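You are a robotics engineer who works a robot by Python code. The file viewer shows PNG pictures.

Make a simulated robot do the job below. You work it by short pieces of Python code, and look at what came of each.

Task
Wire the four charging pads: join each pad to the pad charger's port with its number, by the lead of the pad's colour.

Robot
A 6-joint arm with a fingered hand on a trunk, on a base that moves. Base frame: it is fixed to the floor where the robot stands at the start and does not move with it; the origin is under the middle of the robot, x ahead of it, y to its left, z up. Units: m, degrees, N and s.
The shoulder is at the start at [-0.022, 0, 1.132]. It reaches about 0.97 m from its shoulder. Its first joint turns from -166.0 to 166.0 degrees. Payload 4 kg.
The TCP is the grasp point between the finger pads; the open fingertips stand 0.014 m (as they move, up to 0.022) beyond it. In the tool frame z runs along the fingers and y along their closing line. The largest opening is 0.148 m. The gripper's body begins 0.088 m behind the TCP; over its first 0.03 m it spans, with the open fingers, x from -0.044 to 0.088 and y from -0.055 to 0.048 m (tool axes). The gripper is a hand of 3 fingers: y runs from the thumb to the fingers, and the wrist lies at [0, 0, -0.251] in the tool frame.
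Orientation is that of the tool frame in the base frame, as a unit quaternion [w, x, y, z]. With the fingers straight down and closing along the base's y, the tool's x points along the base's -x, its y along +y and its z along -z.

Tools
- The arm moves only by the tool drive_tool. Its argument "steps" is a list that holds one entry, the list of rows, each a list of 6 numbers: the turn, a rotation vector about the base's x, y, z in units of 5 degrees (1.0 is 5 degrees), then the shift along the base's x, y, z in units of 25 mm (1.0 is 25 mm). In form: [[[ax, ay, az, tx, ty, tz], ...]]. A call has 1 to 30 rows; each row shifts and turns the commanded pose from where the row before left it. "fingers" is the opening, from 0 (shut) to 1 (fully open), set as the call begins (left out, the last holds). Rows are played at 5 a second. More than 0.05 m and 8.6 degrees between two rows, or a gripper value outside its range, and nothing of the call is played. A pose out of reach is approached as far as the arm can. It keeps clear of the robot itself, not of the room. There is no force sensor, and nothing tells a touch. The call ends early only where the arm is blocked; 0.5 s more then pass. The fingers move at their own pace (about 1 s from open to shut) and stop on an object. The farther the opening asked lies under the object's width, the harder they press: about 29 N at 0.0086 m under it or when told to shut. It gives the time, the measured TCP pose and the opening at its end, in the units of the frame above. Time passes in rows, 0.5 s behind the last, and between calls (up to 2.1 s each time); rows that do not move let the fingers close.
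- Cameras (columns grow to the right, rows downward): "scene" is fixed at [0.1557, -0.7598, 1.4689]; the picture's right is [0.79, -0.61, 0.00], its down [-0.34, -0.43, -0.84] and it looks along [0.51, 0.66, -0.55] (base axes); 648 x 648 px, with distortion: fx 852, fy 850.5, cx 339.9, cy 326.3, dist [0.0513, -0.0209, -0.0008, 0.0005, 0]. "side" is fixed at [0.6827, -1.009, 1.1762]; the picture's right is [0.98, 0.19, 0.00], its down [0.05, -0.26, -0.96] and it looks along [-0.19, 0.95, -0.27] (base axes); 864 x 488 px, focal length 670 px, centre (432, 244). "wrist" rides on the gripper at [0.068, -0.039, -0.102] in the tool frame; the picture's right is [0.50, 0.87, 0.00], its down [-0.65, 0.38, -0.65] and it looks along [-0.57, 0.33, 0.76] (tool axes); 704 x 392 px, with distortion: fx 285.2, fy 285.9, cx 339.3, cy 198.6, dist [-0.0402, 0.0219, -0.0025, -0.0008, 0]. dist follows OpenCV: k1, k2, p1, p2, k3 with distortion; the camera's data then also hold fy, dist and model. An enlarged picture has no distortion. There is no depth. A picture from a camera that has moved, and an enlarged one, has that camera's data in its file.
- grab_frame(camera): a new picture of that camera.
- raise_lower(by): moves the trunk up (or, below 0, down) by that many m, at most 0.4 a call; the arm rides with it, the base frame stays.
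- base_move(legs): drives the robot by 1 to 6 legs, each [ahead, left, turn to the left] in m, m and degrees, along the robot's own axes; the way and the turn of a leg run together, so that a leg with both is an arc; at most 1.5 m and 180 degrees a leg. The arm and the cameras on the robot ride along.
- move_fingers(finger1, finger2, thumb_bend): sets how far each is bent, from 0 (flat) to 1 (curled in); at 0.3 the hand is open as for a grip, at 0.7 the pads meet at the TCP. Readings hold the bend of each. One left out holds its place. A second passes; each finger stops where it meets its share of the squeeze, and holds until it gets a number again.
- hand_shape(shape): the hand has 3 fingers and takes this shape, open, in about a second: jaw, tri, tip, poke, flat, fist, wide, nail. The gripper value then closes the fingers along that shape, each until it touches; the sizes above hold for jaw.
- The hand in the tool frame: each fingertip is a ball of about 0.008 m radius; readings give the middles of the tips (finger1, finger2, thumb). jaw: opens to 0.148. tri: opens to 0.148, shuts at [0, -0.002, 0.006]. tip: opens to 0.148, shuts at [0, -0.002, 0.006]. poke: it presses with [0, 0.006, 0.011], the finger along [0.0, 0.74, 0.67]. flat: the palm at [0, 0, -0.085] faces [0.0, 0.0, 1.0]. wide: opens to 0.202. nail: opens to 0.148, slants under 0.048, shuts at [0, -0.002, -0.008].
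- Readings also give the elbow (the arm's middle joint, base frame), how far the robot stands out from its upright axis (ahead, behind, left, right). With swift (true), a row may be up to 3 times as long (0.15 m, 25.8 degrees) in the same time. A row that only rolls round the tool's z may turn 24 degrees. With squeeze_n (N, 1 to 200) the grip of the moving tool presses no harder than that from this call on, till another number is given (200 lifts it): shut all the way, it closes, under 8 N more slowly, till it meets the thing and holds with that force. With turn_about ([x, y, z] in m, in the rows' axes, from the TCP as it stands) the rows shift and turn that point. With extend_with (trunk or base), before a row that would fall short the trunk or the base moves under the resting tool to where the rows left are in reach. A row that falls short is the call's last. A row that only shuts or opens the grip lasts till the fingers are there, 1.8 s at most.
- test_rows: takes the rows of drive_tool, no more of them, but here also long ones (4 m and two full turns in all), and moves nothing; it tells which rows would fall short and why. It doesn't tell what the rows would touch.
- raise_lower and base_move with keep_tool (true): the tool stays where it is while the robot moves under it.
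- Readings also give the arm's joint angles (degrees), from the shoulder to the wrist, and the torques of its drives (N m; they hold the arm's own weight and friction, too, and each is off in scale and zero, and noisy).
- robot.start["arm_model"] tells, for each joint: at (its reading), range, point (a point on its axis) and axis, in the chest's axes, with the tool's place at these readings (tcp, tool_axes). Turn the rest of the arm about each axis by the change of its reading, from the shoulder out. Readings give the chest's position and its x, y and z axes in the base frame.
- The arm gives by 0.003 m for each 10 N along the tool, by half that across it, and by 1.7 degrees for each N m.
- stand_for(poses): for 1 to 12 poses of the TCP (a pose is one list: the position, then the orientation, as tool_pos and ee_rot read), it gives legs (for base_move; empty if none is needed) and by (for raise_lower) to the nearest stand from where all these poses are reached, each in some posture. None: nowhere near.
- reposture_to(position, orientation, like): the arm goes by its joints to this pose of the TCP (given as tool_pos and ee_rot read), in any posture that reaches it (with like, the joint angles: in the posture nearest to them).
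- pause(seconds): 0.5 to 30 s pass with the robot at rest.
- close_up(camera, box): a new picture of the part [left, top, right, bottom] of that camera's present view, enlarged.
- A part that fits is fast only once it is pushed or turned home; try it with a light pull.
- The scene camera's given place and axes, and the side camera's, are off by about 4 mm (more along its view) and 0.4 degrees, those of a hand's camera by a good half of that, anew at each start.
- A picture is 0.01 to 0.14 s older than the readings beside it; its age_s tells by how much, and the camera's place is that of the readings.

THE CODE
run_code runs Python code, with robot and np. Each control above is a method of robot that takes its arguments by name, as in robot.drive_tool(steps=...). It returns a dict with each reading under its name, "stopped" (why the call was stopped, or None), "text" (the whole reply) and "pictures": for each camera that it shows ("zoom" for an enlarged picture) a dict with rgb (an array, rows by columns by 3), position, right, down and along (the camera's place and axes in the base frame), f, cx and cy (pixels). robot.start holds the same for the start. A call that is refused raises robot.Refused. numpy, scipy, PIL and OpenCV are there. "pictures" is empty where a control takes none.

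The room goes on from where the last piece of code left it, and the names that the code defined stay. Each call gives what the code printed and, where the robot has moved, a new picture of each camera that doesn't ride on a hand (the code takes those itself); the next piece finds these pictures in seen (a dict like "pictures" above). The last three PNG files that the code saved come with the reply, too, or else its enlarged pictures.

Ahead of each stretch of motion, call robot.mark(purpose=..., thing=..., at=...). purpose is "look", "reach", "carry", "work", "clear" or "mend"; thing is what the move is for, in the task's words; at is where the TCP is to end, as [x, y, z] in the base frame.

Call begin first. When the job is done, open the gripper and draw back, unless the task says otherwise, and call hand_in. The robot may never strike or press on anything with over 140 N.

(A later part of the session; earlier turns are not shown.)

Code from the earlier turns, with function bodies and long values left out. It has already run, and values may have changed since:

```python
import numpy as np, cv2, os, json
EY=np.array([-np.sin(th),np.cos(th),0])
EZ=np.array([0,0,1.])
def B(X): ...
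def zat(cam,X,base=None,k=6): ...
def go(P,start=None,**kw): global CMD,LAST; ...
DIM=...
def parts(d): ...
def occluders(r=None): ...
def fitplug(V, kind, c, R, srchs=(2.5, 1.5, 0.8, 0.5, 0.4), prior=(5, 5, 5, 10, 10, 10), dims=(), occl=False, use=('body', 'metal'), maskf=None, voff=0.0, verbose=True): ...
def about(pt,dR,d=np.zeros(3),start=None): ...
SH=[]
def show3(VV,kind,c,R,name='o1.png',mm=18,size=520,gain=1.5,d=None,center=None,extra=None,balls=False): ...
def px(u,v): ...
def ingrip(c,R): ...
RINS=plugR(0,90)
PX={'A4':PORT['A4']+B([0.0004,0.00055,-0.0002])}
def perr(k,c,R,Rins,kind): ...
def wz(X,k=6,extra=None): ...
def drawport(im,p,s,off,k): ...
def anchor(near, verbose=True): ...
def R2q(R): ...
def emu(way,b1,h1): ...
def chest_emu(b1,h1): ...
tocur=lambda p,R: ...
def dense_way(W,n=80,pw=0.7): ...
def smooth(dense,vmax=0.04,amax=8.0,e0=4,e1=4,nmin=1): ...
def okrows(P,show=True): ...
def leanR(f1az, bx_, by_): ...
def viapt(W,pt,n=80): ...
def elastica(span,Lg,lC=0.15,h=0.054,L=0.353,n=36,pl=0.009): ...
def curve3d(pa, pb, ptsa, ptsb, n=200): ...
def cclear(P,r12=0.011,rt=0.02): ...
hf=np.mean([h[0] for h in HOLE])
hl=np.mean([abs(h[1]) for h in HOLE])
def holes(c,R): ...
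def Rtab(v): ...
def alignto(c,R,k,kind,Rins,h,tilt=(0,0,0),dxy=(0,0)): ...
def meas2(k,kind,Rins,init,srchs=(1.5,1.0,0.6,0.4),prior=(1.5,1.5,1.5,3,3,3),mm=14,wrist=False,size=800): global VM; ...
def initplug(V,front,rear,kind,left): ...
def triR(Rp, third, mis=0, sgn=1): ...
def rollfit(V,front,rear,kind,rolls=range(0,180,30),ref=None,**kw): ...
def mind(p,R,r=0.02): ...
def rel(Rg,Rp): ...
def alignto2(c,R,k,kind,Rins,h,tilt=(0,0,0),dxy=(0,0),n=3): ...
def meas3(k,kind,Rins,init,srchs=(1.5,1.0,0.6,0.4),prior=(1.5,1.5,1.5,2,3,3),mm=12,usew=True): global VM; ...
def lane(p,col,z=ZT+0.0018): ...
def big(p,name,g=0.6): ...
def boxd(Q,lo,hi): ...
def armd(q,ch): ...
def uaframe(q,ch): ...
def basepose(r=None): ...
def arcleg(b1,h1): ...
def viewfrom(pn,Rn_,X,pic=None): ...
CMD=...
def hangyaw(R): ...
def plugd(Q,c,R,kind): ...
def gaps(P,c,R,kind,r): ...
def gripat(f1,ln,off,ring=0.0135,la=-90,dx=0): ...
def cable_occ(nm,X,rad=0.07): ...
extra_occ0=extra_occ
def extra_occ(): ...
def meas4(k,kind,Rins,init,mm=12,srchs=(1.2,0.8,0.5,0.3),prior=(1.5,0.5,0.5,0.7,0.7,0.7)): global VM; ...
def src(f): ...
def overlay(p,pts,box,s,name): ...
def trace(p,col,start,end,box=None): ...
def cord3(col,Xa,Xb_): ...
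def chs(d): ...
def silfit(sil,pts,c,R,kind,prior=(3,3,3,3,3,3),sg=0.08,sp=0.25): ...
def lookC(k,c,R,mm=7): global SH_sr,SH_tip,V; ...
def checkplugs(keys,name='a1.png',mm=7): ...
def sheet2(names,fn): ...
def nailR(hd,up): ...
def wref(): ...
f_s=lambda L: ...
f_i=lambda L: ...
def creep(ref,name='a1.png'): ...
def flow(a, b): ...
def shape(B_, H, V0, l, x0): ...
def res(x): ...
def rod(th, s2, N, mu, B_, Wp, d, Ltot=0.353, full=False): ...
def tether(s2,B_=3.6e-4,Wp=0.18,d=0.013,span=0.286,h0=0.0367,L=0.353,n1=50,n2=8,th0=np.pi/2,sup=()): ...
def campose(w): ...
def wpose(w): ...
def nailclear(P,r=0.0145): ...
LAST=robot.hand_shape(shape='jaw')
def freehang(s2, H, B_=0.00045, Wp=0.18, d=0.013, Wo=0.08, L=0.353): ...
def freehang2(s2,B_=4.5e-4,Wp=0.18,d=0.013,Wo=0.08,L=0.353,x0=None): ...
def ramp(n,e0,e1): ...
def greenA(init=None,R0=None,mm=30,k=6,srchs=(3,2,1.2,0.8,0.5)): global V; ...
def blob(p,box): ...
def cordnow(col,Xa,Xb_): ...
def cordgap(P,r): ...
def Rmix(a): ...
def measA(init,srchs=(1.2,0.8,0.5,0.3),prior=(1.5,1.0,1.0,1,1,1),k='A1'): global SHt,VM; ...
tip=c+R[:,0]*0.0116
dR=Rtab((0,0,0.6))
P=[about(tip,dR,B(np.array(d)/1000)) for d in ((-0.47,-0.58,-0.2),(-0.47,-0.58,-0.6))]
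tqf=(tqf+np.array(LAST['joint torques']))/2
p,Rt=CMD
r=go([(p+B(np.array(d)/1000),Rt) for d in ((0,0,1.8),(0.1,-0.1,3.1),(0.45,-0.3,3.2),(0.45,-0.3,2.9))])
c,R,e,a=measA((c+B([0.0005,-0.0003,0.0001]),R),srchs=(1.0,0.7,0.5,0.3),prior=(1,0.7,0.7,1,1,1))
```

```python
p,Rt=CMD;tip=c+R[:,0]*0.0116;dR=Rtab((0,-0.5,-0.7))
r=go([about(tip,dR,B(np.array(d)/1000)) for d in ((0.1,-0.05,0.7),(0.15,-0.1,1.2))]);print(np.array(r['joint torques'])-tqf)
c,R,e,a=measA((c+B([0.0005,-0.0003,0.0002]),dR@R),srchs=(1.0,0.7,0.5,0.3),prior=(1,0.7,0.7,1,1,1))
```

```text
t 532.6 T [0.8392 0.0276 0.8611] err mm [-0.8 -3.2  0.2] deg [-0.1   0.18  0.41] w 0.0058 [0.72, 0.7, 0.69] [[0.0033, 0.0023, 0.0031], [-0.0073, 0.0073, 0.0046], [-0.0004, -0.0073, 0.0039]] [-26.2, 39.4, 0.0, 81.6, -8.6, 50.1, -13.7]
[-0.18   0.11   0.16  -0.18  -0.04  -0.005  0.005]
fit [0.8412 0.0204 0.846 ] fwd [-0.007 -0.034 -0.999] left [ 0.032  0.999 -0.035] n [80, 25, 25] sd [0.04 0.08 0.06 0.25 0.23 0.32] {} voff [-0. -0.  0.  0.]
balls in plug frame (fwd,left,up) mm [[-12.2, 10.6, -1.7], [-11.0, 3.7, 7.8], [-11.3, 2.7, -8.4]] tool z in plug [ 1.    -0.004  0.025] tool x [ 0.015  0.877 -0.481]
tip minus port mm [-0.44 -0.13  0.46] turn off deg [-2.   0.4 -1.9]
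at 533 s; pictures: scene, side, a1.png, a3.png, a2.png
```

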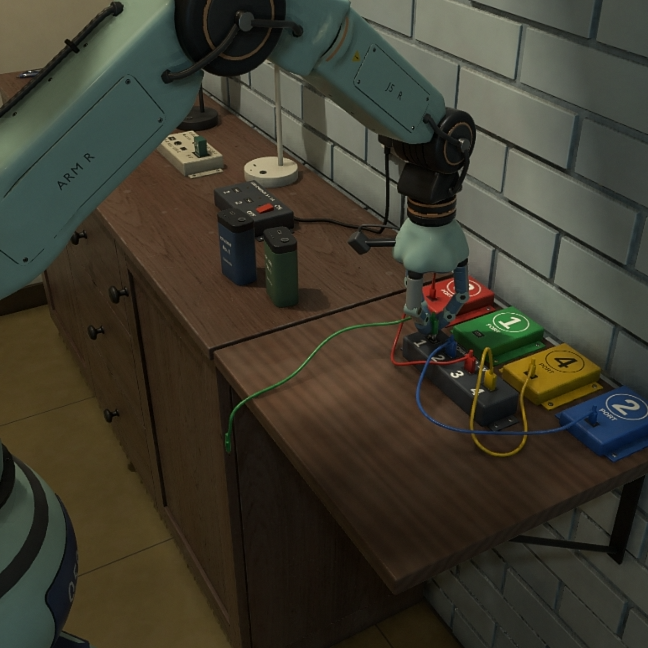

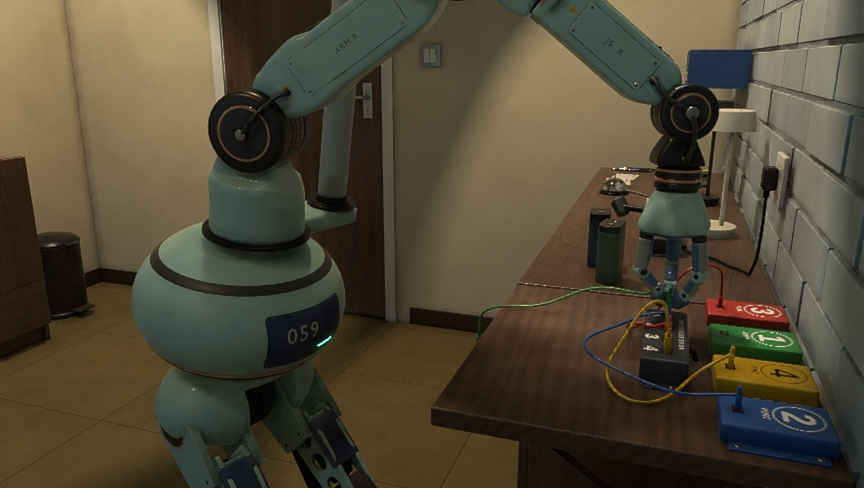

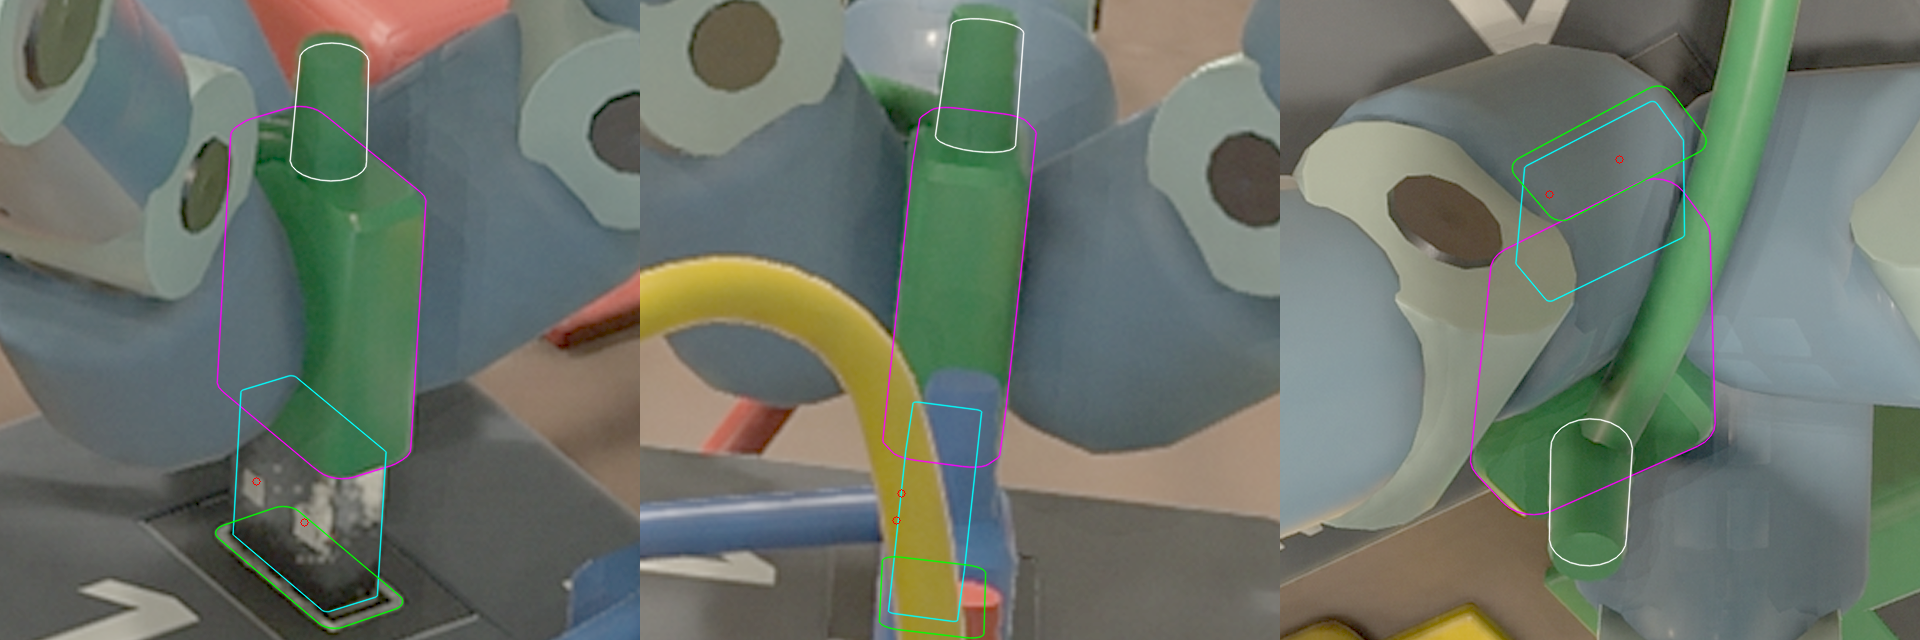

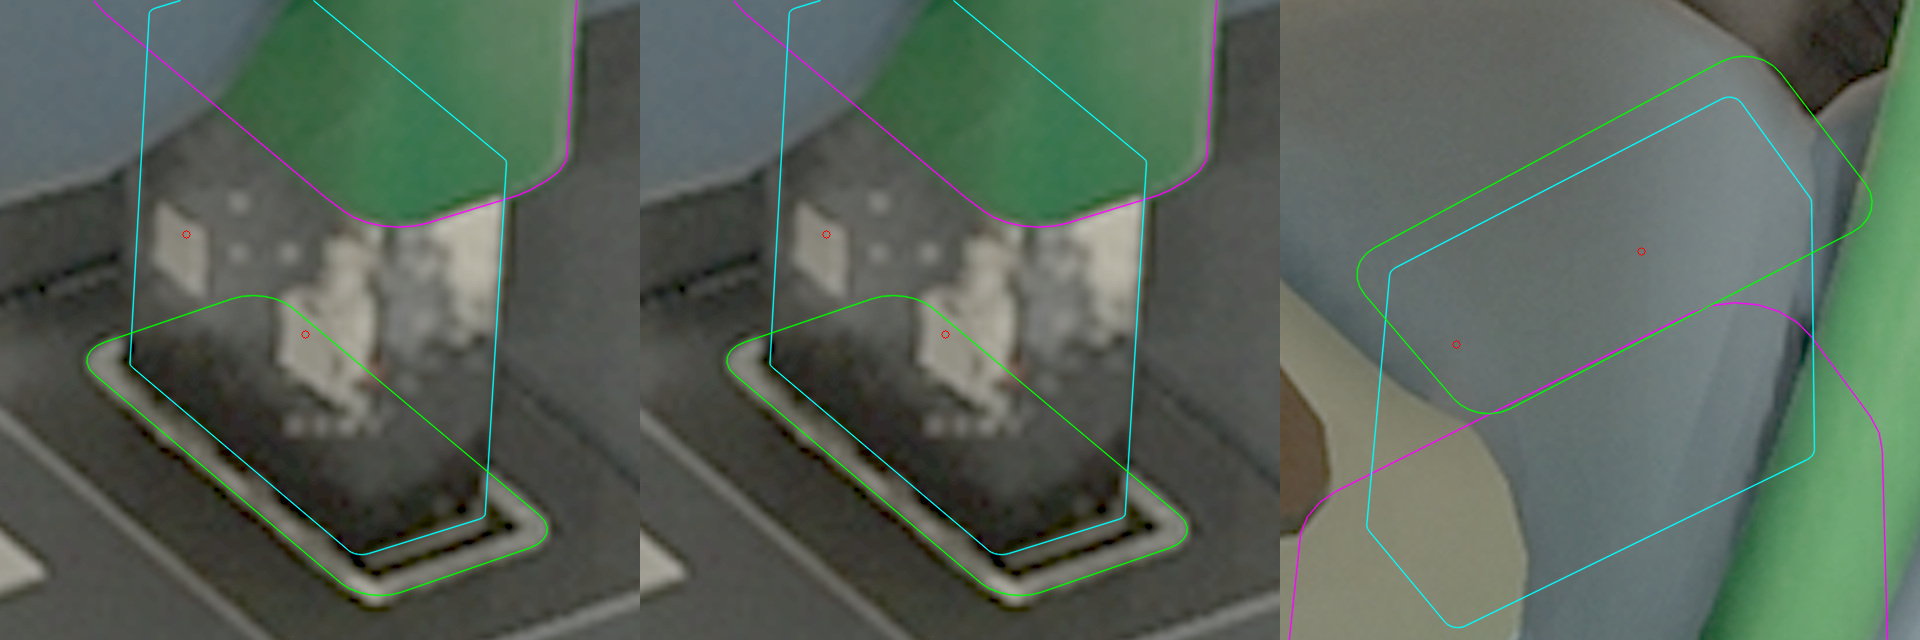

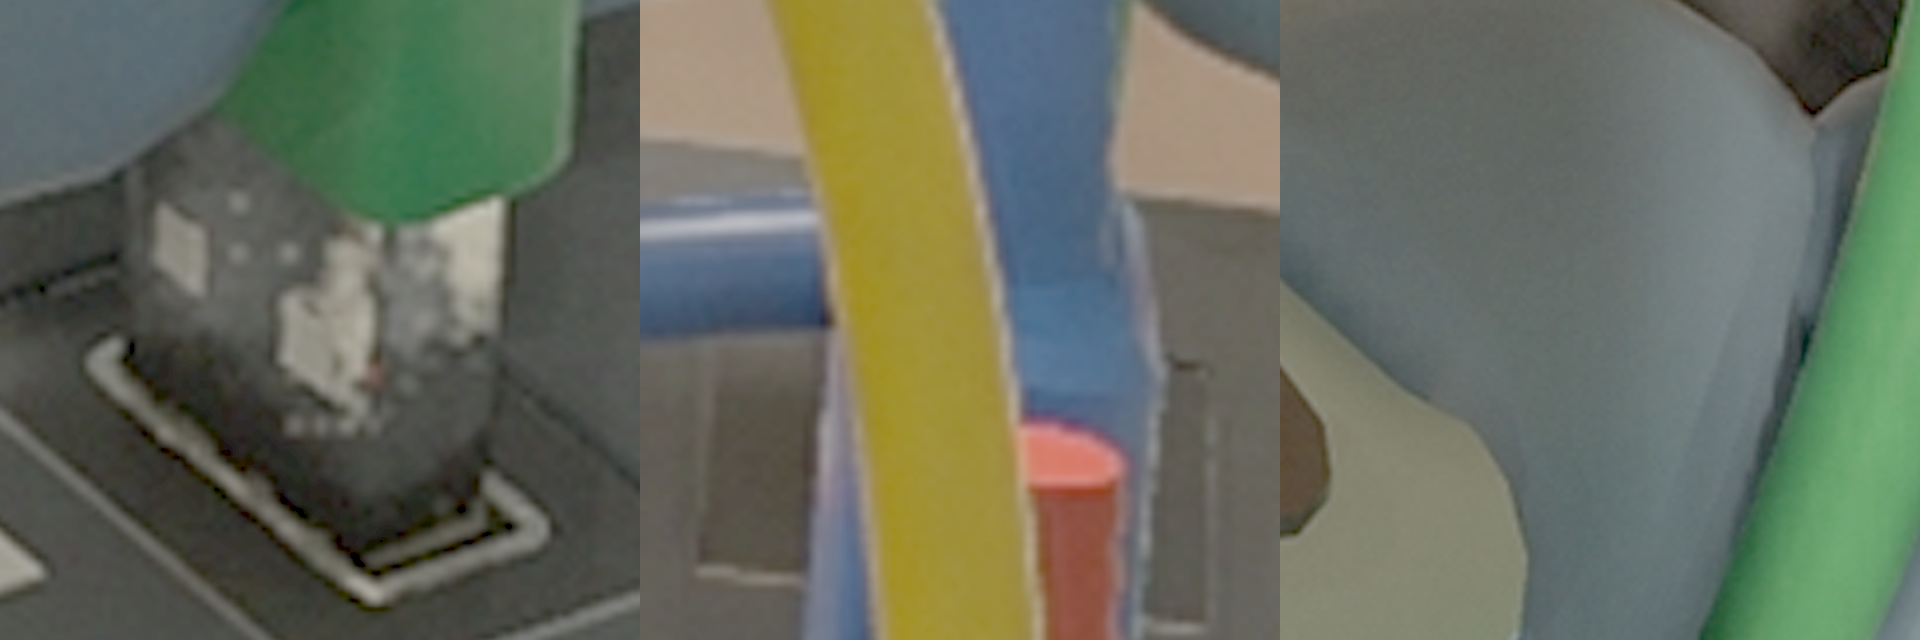

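```python
p,Rt=CMD
r=go([(p+B(np.array(d)/1000),Rt) for d in ((0.3,0,0),(0.5,0.03,-0.2),(0.62,0.08,-0.7),(0.72,0.1,-1.3),(0.72,0.1,-2.6))]);print(np.array(r['joint torques'])-tqf)
c,R,e,a=measA((c+B([0.0005,0.0001,-0.0014]),Rtab((0,0,1))@R),srchs=(1.6,1.0,0.7,0.5,0.3),prior=(1.5,0.7,0.7,0.7,1,1))
```

```text
t 533.8 T [0.8407 0.0291 0.8588] err mm [-0.  -1.8  0.5] deg [-0.1   0.18  0.41] w 0.0058 [0.72, 0.7, 0.69] [[0.0033, 0.0023, 0.0031], [-0.0073, 0.0073, 0.0046], [-0.0004, -0.0073, 0.0039]] [-26.1, 39.6, 0.0, 81.4, -8.5, 50.1, -13.8]
[ 0.11   1.73   0.07   0.37  -0.19  -0.065  0.085]
fit [0.8419 0.0199 0.845 ] fwd [-0.028 -0.087 -0.996] left [-0.009  0.996 -0.087] n [85, 9, 28] sd [0.04 0.06 0.04 0.26 0.18 0.24] {} voff [-0. -0. -0. -0.]
balls in plug frame (fwd,left,up) mm [[-11.6, 12.1, -0.8], [-10.2, 4.9, 8.4], [-10.1, 4.6, -7.7]] tool z in plug [0.998 0.048 0.047] tool x [-0.022  0.895 -0.445]
tip minus port mm [ 0.08 -1.27 -0.46] turn off deg [-5.   1.7  0.4]
at 536 s; pictures: scene, side, a1.png, a3.png, a2.png
```

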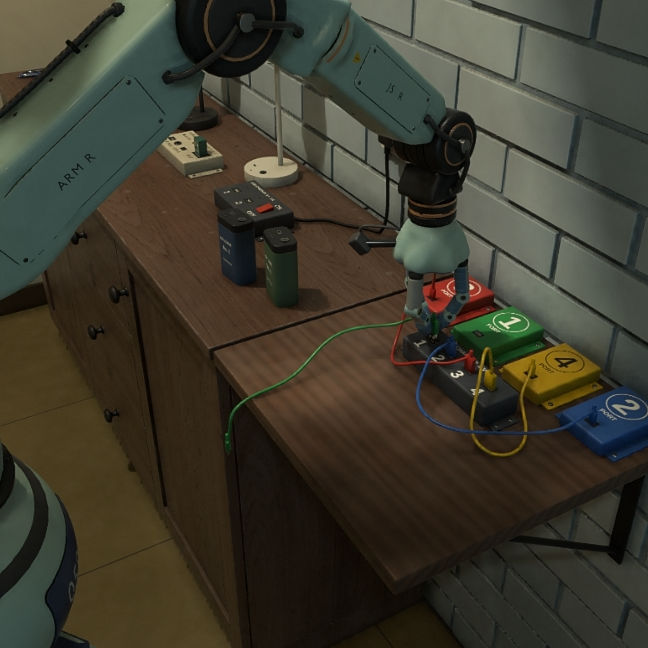

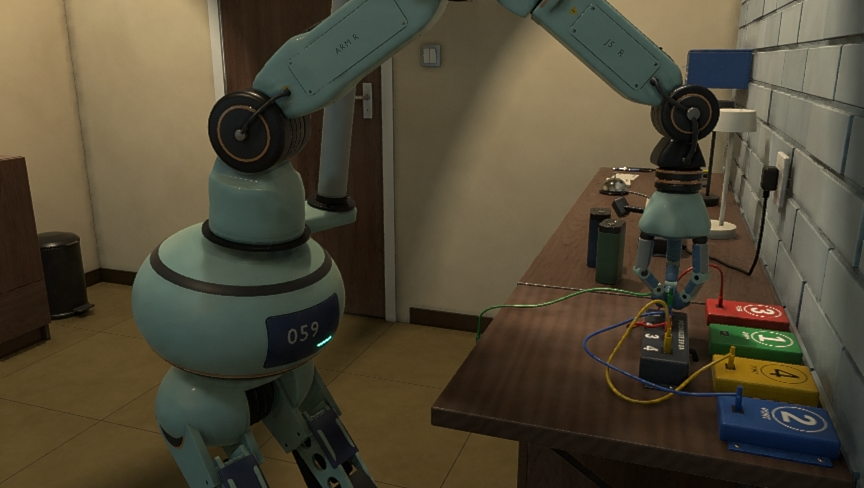

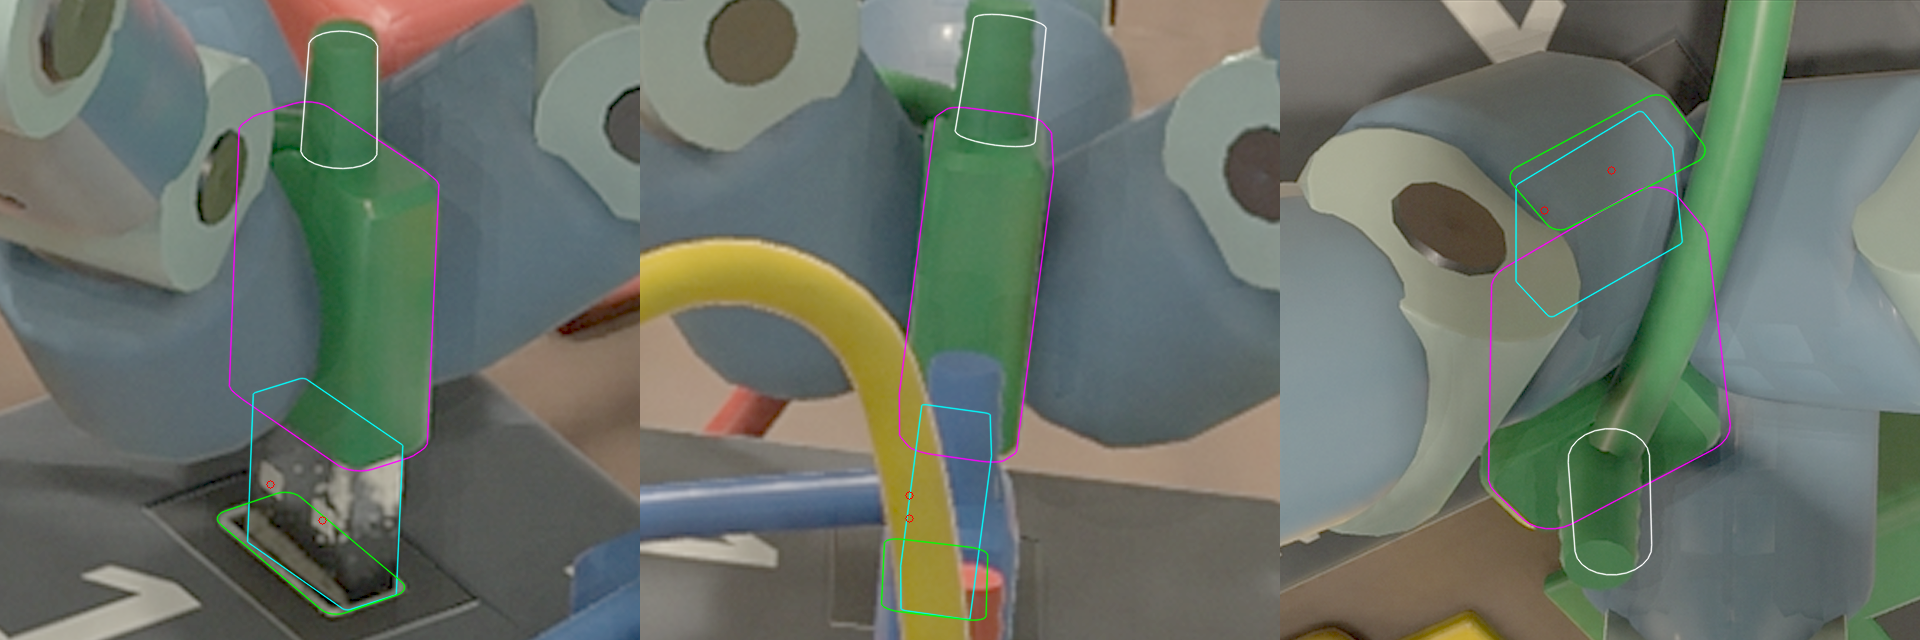

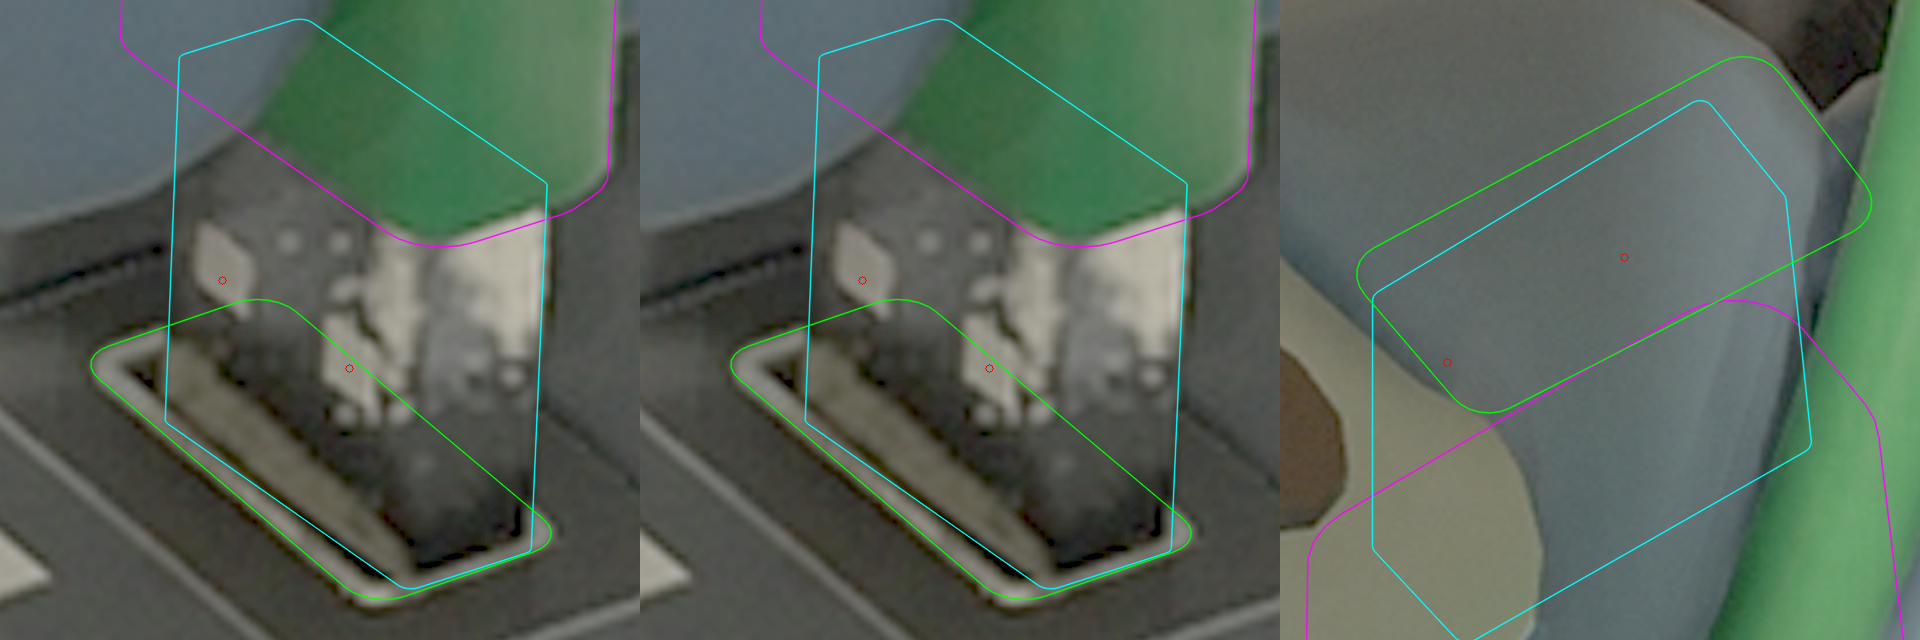

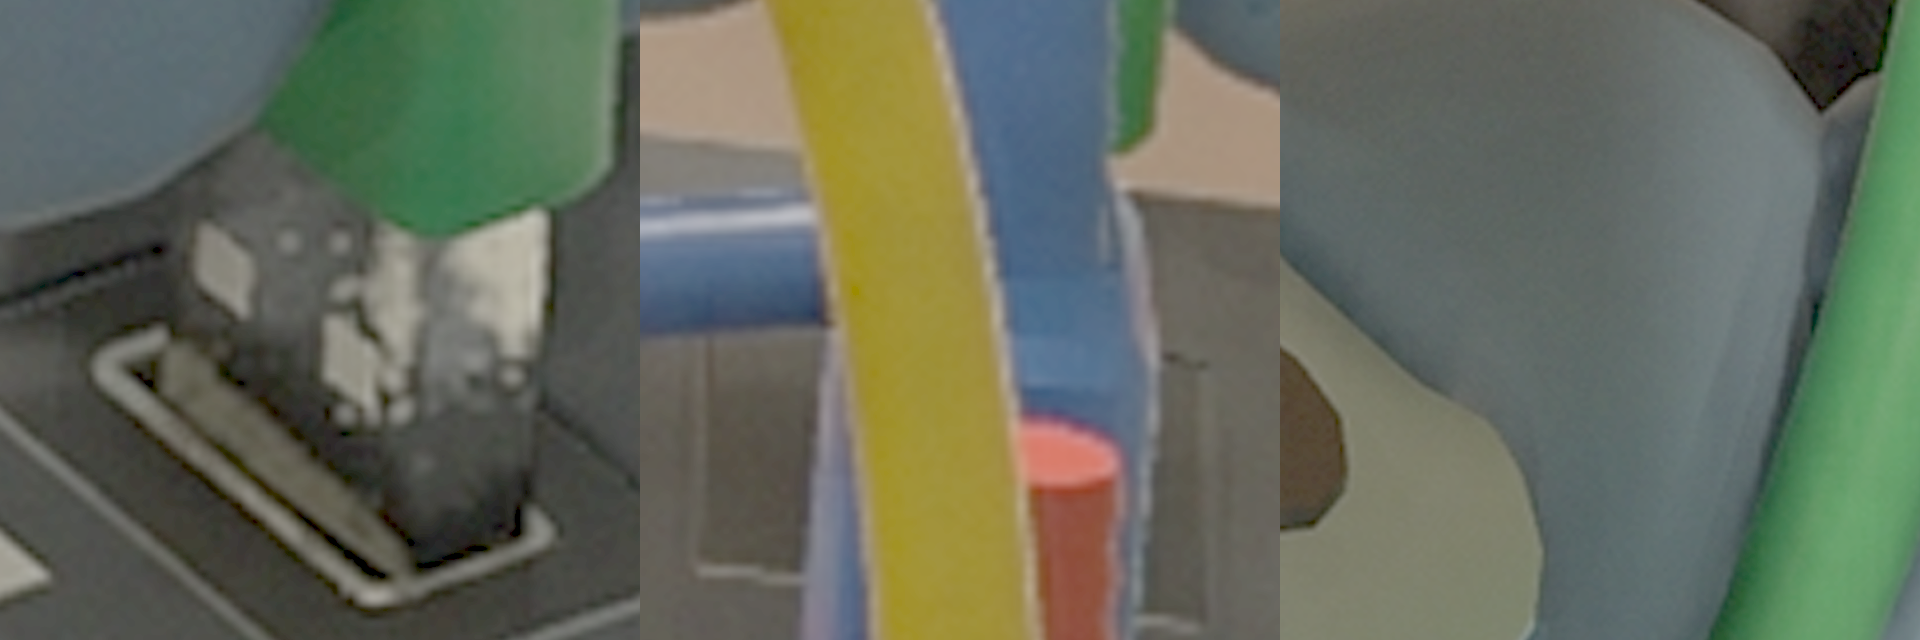

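```python
Xc=PX['A1']+EZ*0.021
V=[zat('scene',Xc),zat('side',Xc),wz(Xc,4,anchor(PX['A1'],verbose=True))]
show3(V[:2],None,c,R,mm=22,size=980,gain=2.4,name='a1.png',center=Xc);SHa=list(SH)
show3(V[2:],None,c,R,mm=14,size=900,gain=2.4,name='a2.png',center=Xc+EZ*0.010);SHb=list(SH)
```

```text
anchor ['pCgreen', 'nCgreen', 'pCyel'] [-1.53 -0.43  0.15 -0.43  1.09  0.03] res 0.04
at 536 s; pictures: a1.png, a2.png
```

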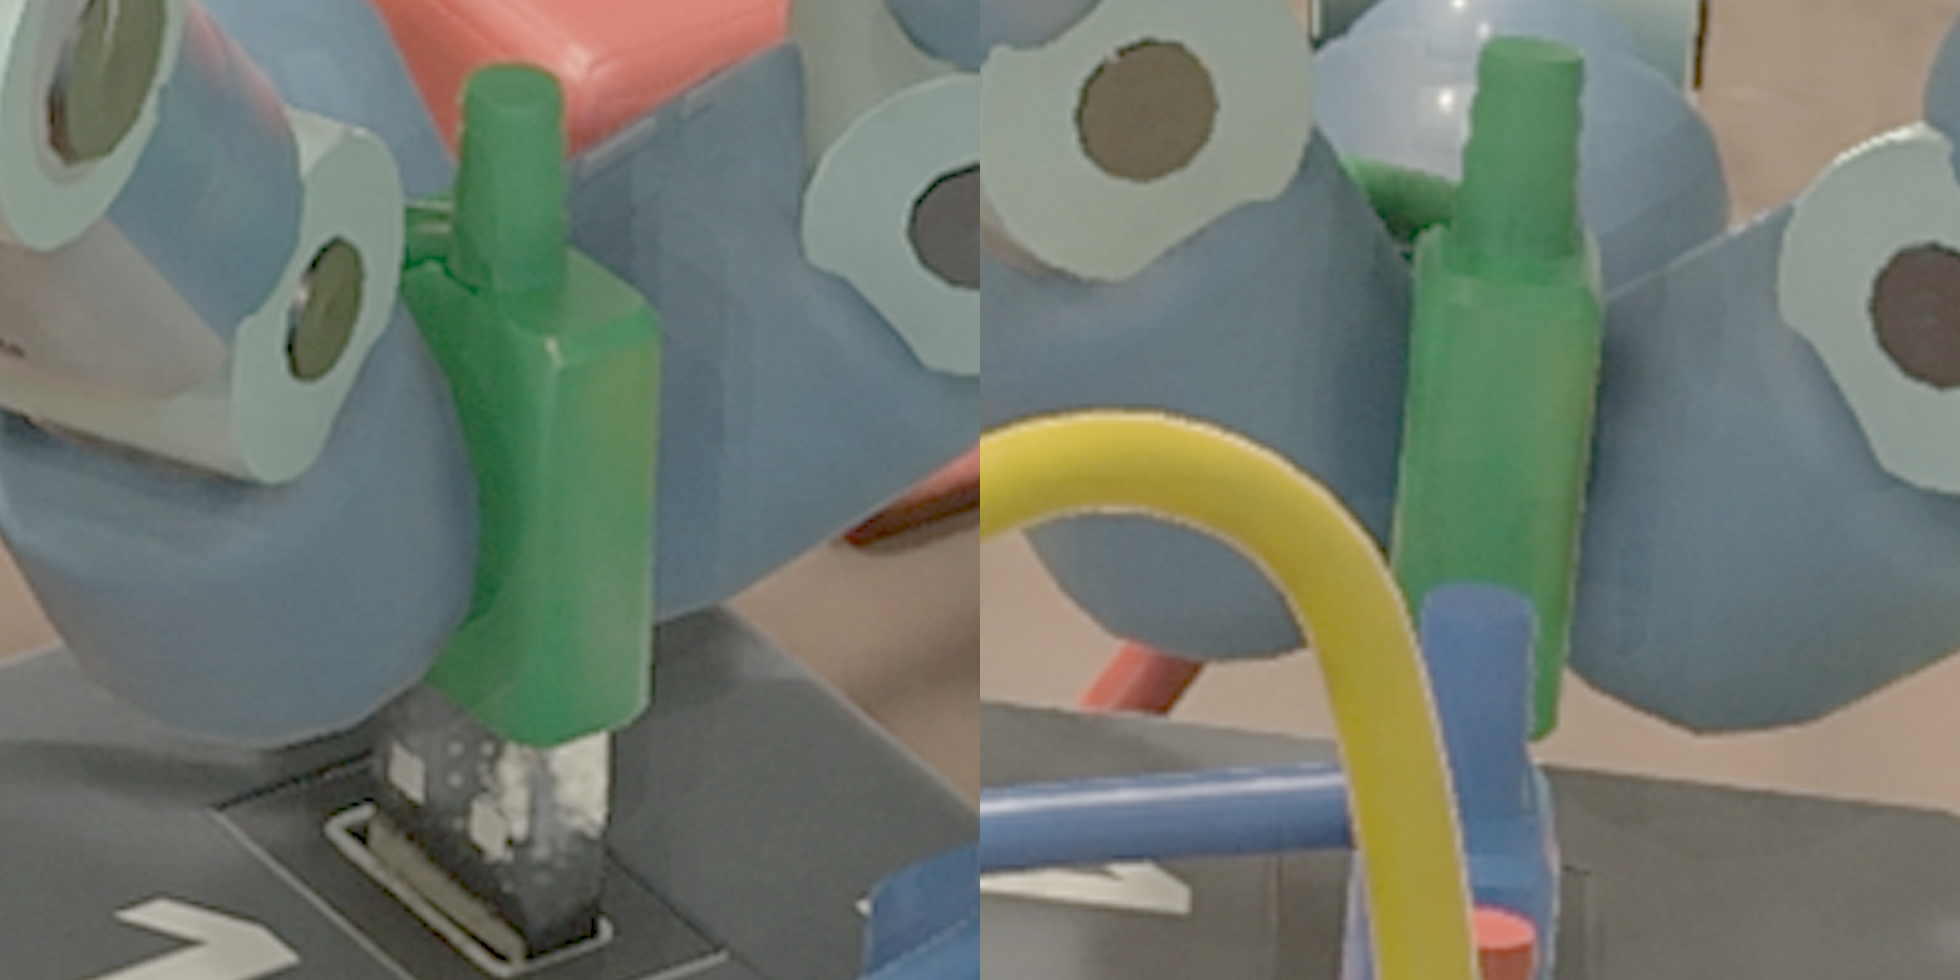

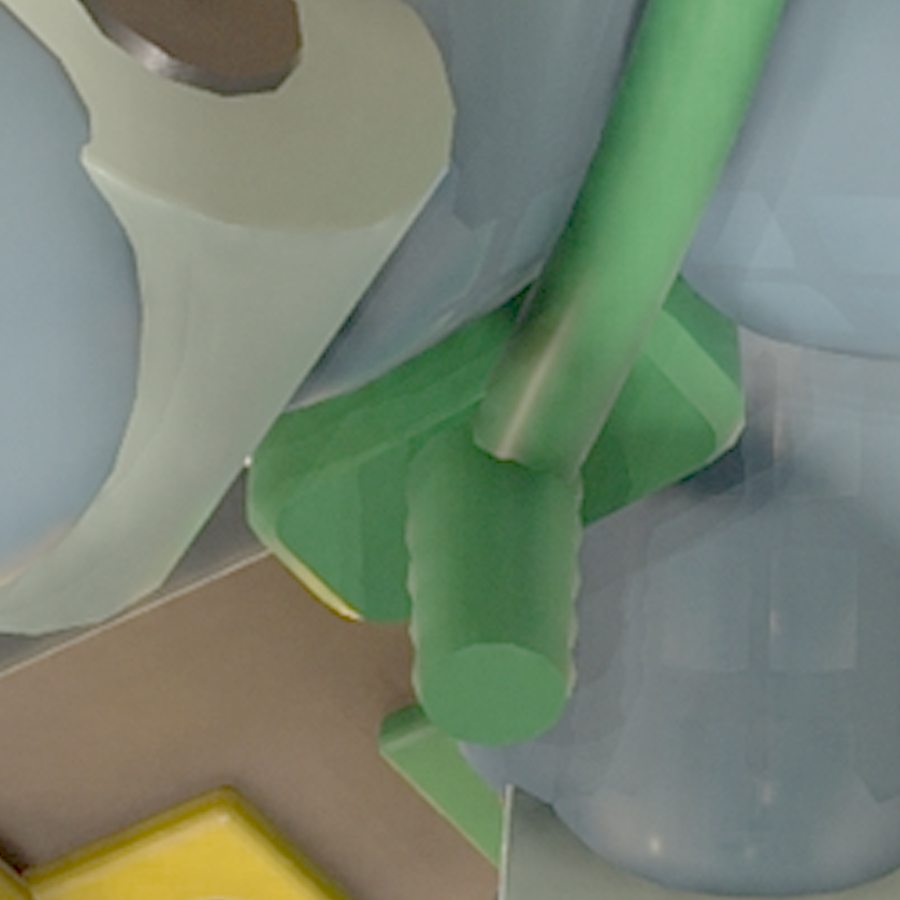

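```python
SH[:]=SHa
sil=[('body',px(*u)) for u in [(660,335),(657,500),(653,690),(625,289),(595,733),(545,745),(470,716),(1602,320),(1590,470),(1577,590),(1564,700),(1543,740),(1413,330),(1397,540)]]
sil+=[('metal',px(*u)) for u in [(612,745),(608,830),(603,900),(376,740),(371,800)]]
pts=[((-0.0300,0,0),px(512,86)),((-0.0300,0,0),px(1533,51)),((hf,hl,-0.00225),px(407,775)),((hf,-hl,-0.00225),px(487,829))]
SH[:]=SHb
sil+=[('body',px(*u)) for u in [(247,500),(310,582),(385,623),(650,497),(745,415),(740,340)]]
pts+=[((-0.0300,0,0),px(494,694))]
c0=PX['A1']+B([0.0005,-0.0002,0.0115]);R0=Rtab((-2.1,0.6,-0.6))@RINS
print(list(parts(DIM['A']).keys()),hf,hl)
c,R=silfit(sil,pts,c0,R0,'A',prior=(2,2,2,2,2,2));e,a=perr('A1',c,R,RINS,'A')
show3(V,'A',c,R,mm=22,size=660,gain=2.4,name='a1.png',center=Xc,extra=lambda im,p,s,off:(drawport(im,p,s,off,'A1'),holes(c,R)(im,p,s,off)))
show3(V[:1],'A',c,R,mm=9,size=800,gain=2.4,name='a2.png',center=PX['A1']+EZ*0.004,extra=lambda im,p,s,off:(drawport(im,p,s,off,'A1'),holes(c,R)(im,p,s,off)))
```

```text
['body', 'metal', 'sr'] 0.005932182058469527 0.0030232681546535608
silfit [0.8422 0.0202 0.8453] res [-0.4  1.2  2.8 -1.5 -1.2 -2.4  2.6 -0.4  1.   0.2 -1.1 -2.6 -0.8 -3.   1.8  1.2 -0.2  0.7  2.5  0.5 -2.8  0.  -0.3 -1.  -1.6  0.2  0.7 -0.1  0.7
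  0.8 -2.   0.7 -1.2 -0.4 -0.8] sd [0.04 0.07 0.04 0.26 0.17 0.23]
tip minus port mm [ 0.75 -0.61 -0.22] turn off deg [-3.2 -0.2  0.9]
at 536 s; pictures: a1.png, a2.png
```

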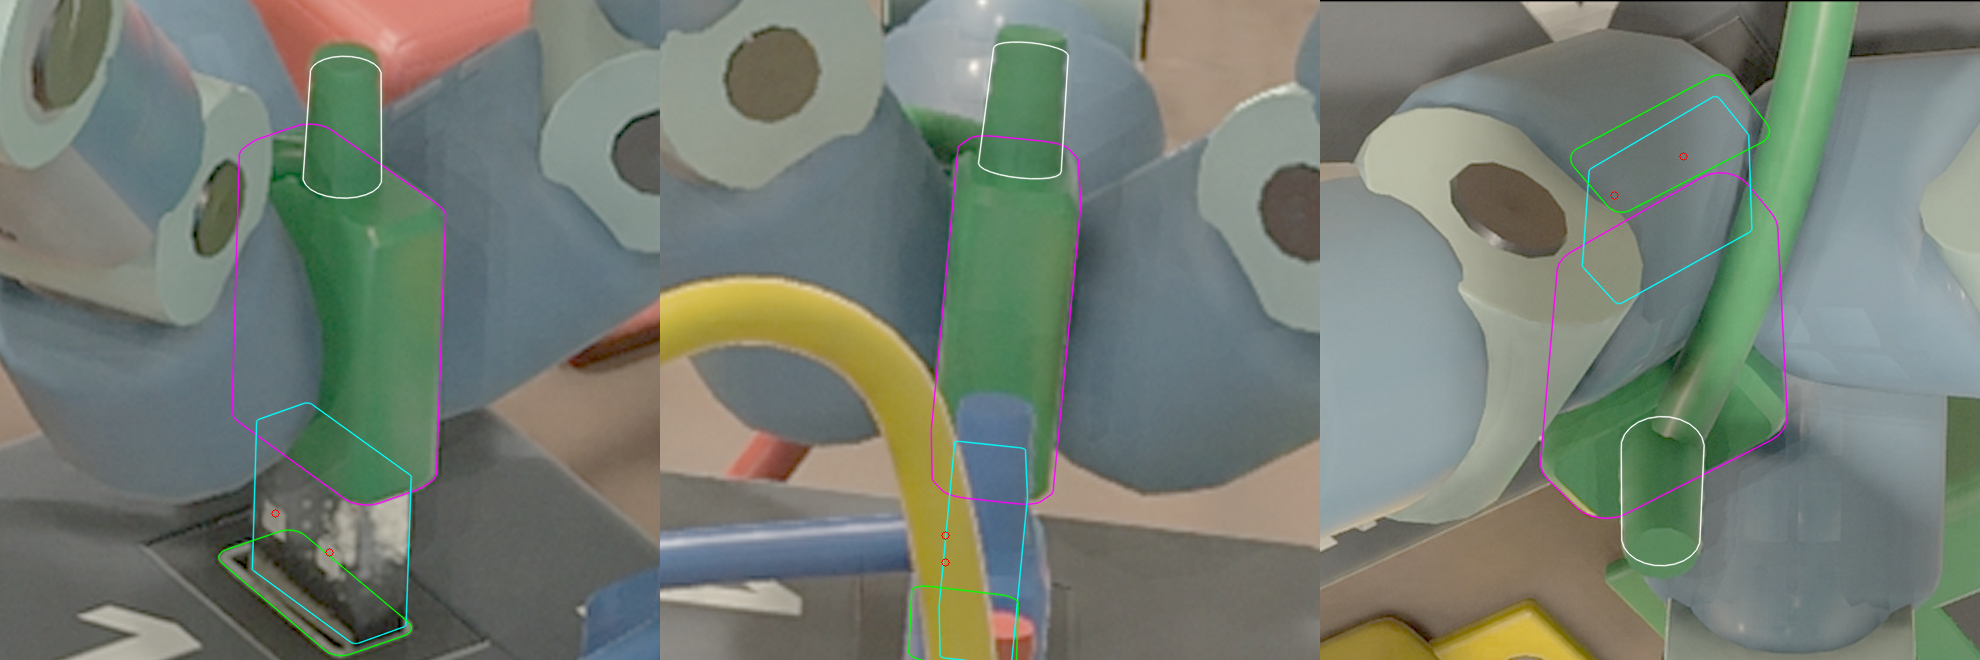

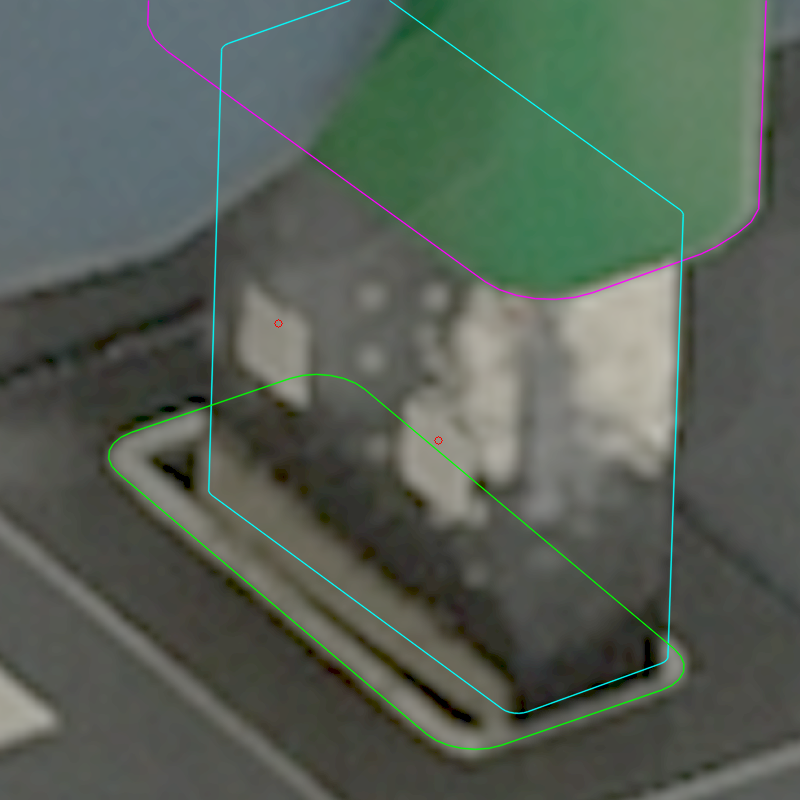

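```python
p,Rt=CMD
r=go([(p+B(np.array(d)/1000),Rt) for d in ((-0.4,0.2,0.3),(-0.8,0.45,0.3),(-1.1,0.75,0.2),(-1.2,1.1,0),(-1.0,1.05,-0.7),(-0.8,0.75,-1.8))]);print(np.array(r['joint torques'])-tqf)
Xc=PX['A1']+EZ*0.019
V=[zat('scene',Xc),zat('side',Xc),wz(Xc,4,anchor(PX['A1'],verbose=False))]
cq=PX['A1']+EZ*0.009+EY*0.0003;Rq=Rtab((-2,0,0))@RINS
c,R,d,VV=fitplug(V,'A',cq,Rq,occl=np.r_[occluders(),extra_occ0(),cable_occ('yellow',PX['A3'])],srchs=(2.5,1.6,1.0,0.6,0.4),prior=(3,0.7,0.7,0.5,0.5,0.5),use=('body','metal'),maskf=lambda X:X[2]>PX['A1'][2]+0.0008);perr('A1',c,R,RINS,'A');ingrip(c,R)
show3(V,'A',c,R,mm=22,size=660,gain=2.4,name='a1.png',center=Xc,extra=lambda im,p,s,off:(drawport(im,p,s,off,'A1'),holes(c,R)(im,p,s,off)))
show3(V[:2],None,c,R,mm=9,size=700,gain=2.4,name='a2.png',center=PX['A1']+EZ*0.004)
```

```text
t 537.3 T [0.8391 0.0298 0.8563] err mm [-0.8 -1.8 -0.2] deg [-0.1   0.18  0.41] w 0.0057 [0.72, 0.7, 0.69] [[0.0033, 0.0023, 0.0031], [-0.0073, 0.0073, 0.0046], [-0.0004, -0.0073, 0.0039]] [-26.3, 39.7, 0.0, 81.6, -8.7, 49.7, -13.5]
[-0.17   1.3    0.02   0.76   0.1    0.105  0.025]
fit [0.8416 0.0211 0.843 ] fwd [ 0.008 -0.061 -0.998] left [-0.017  0.998 -0.061] n [77, 6, 34] sd [0.03 0.07 0.05 0.24 0.2  0.27] {} voff [-0.  0. -0. -0.]
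tip minus port mm [ 0.19  0.26 -2.49] turn off deg [-3.5 -0.4  1. ]
balls in plug frame (fwd,left,up) mm [[-10.8, 11.9, -1.6], [-9.2, 4.6, 7.5], [-9.8, 4.5, -8.6]] tool z in plug [1.    0.022 0.011] tool x [-0.015  0.9   -0.436]
at 538 s; pictures: scene, side, a1.png, a2.png
```

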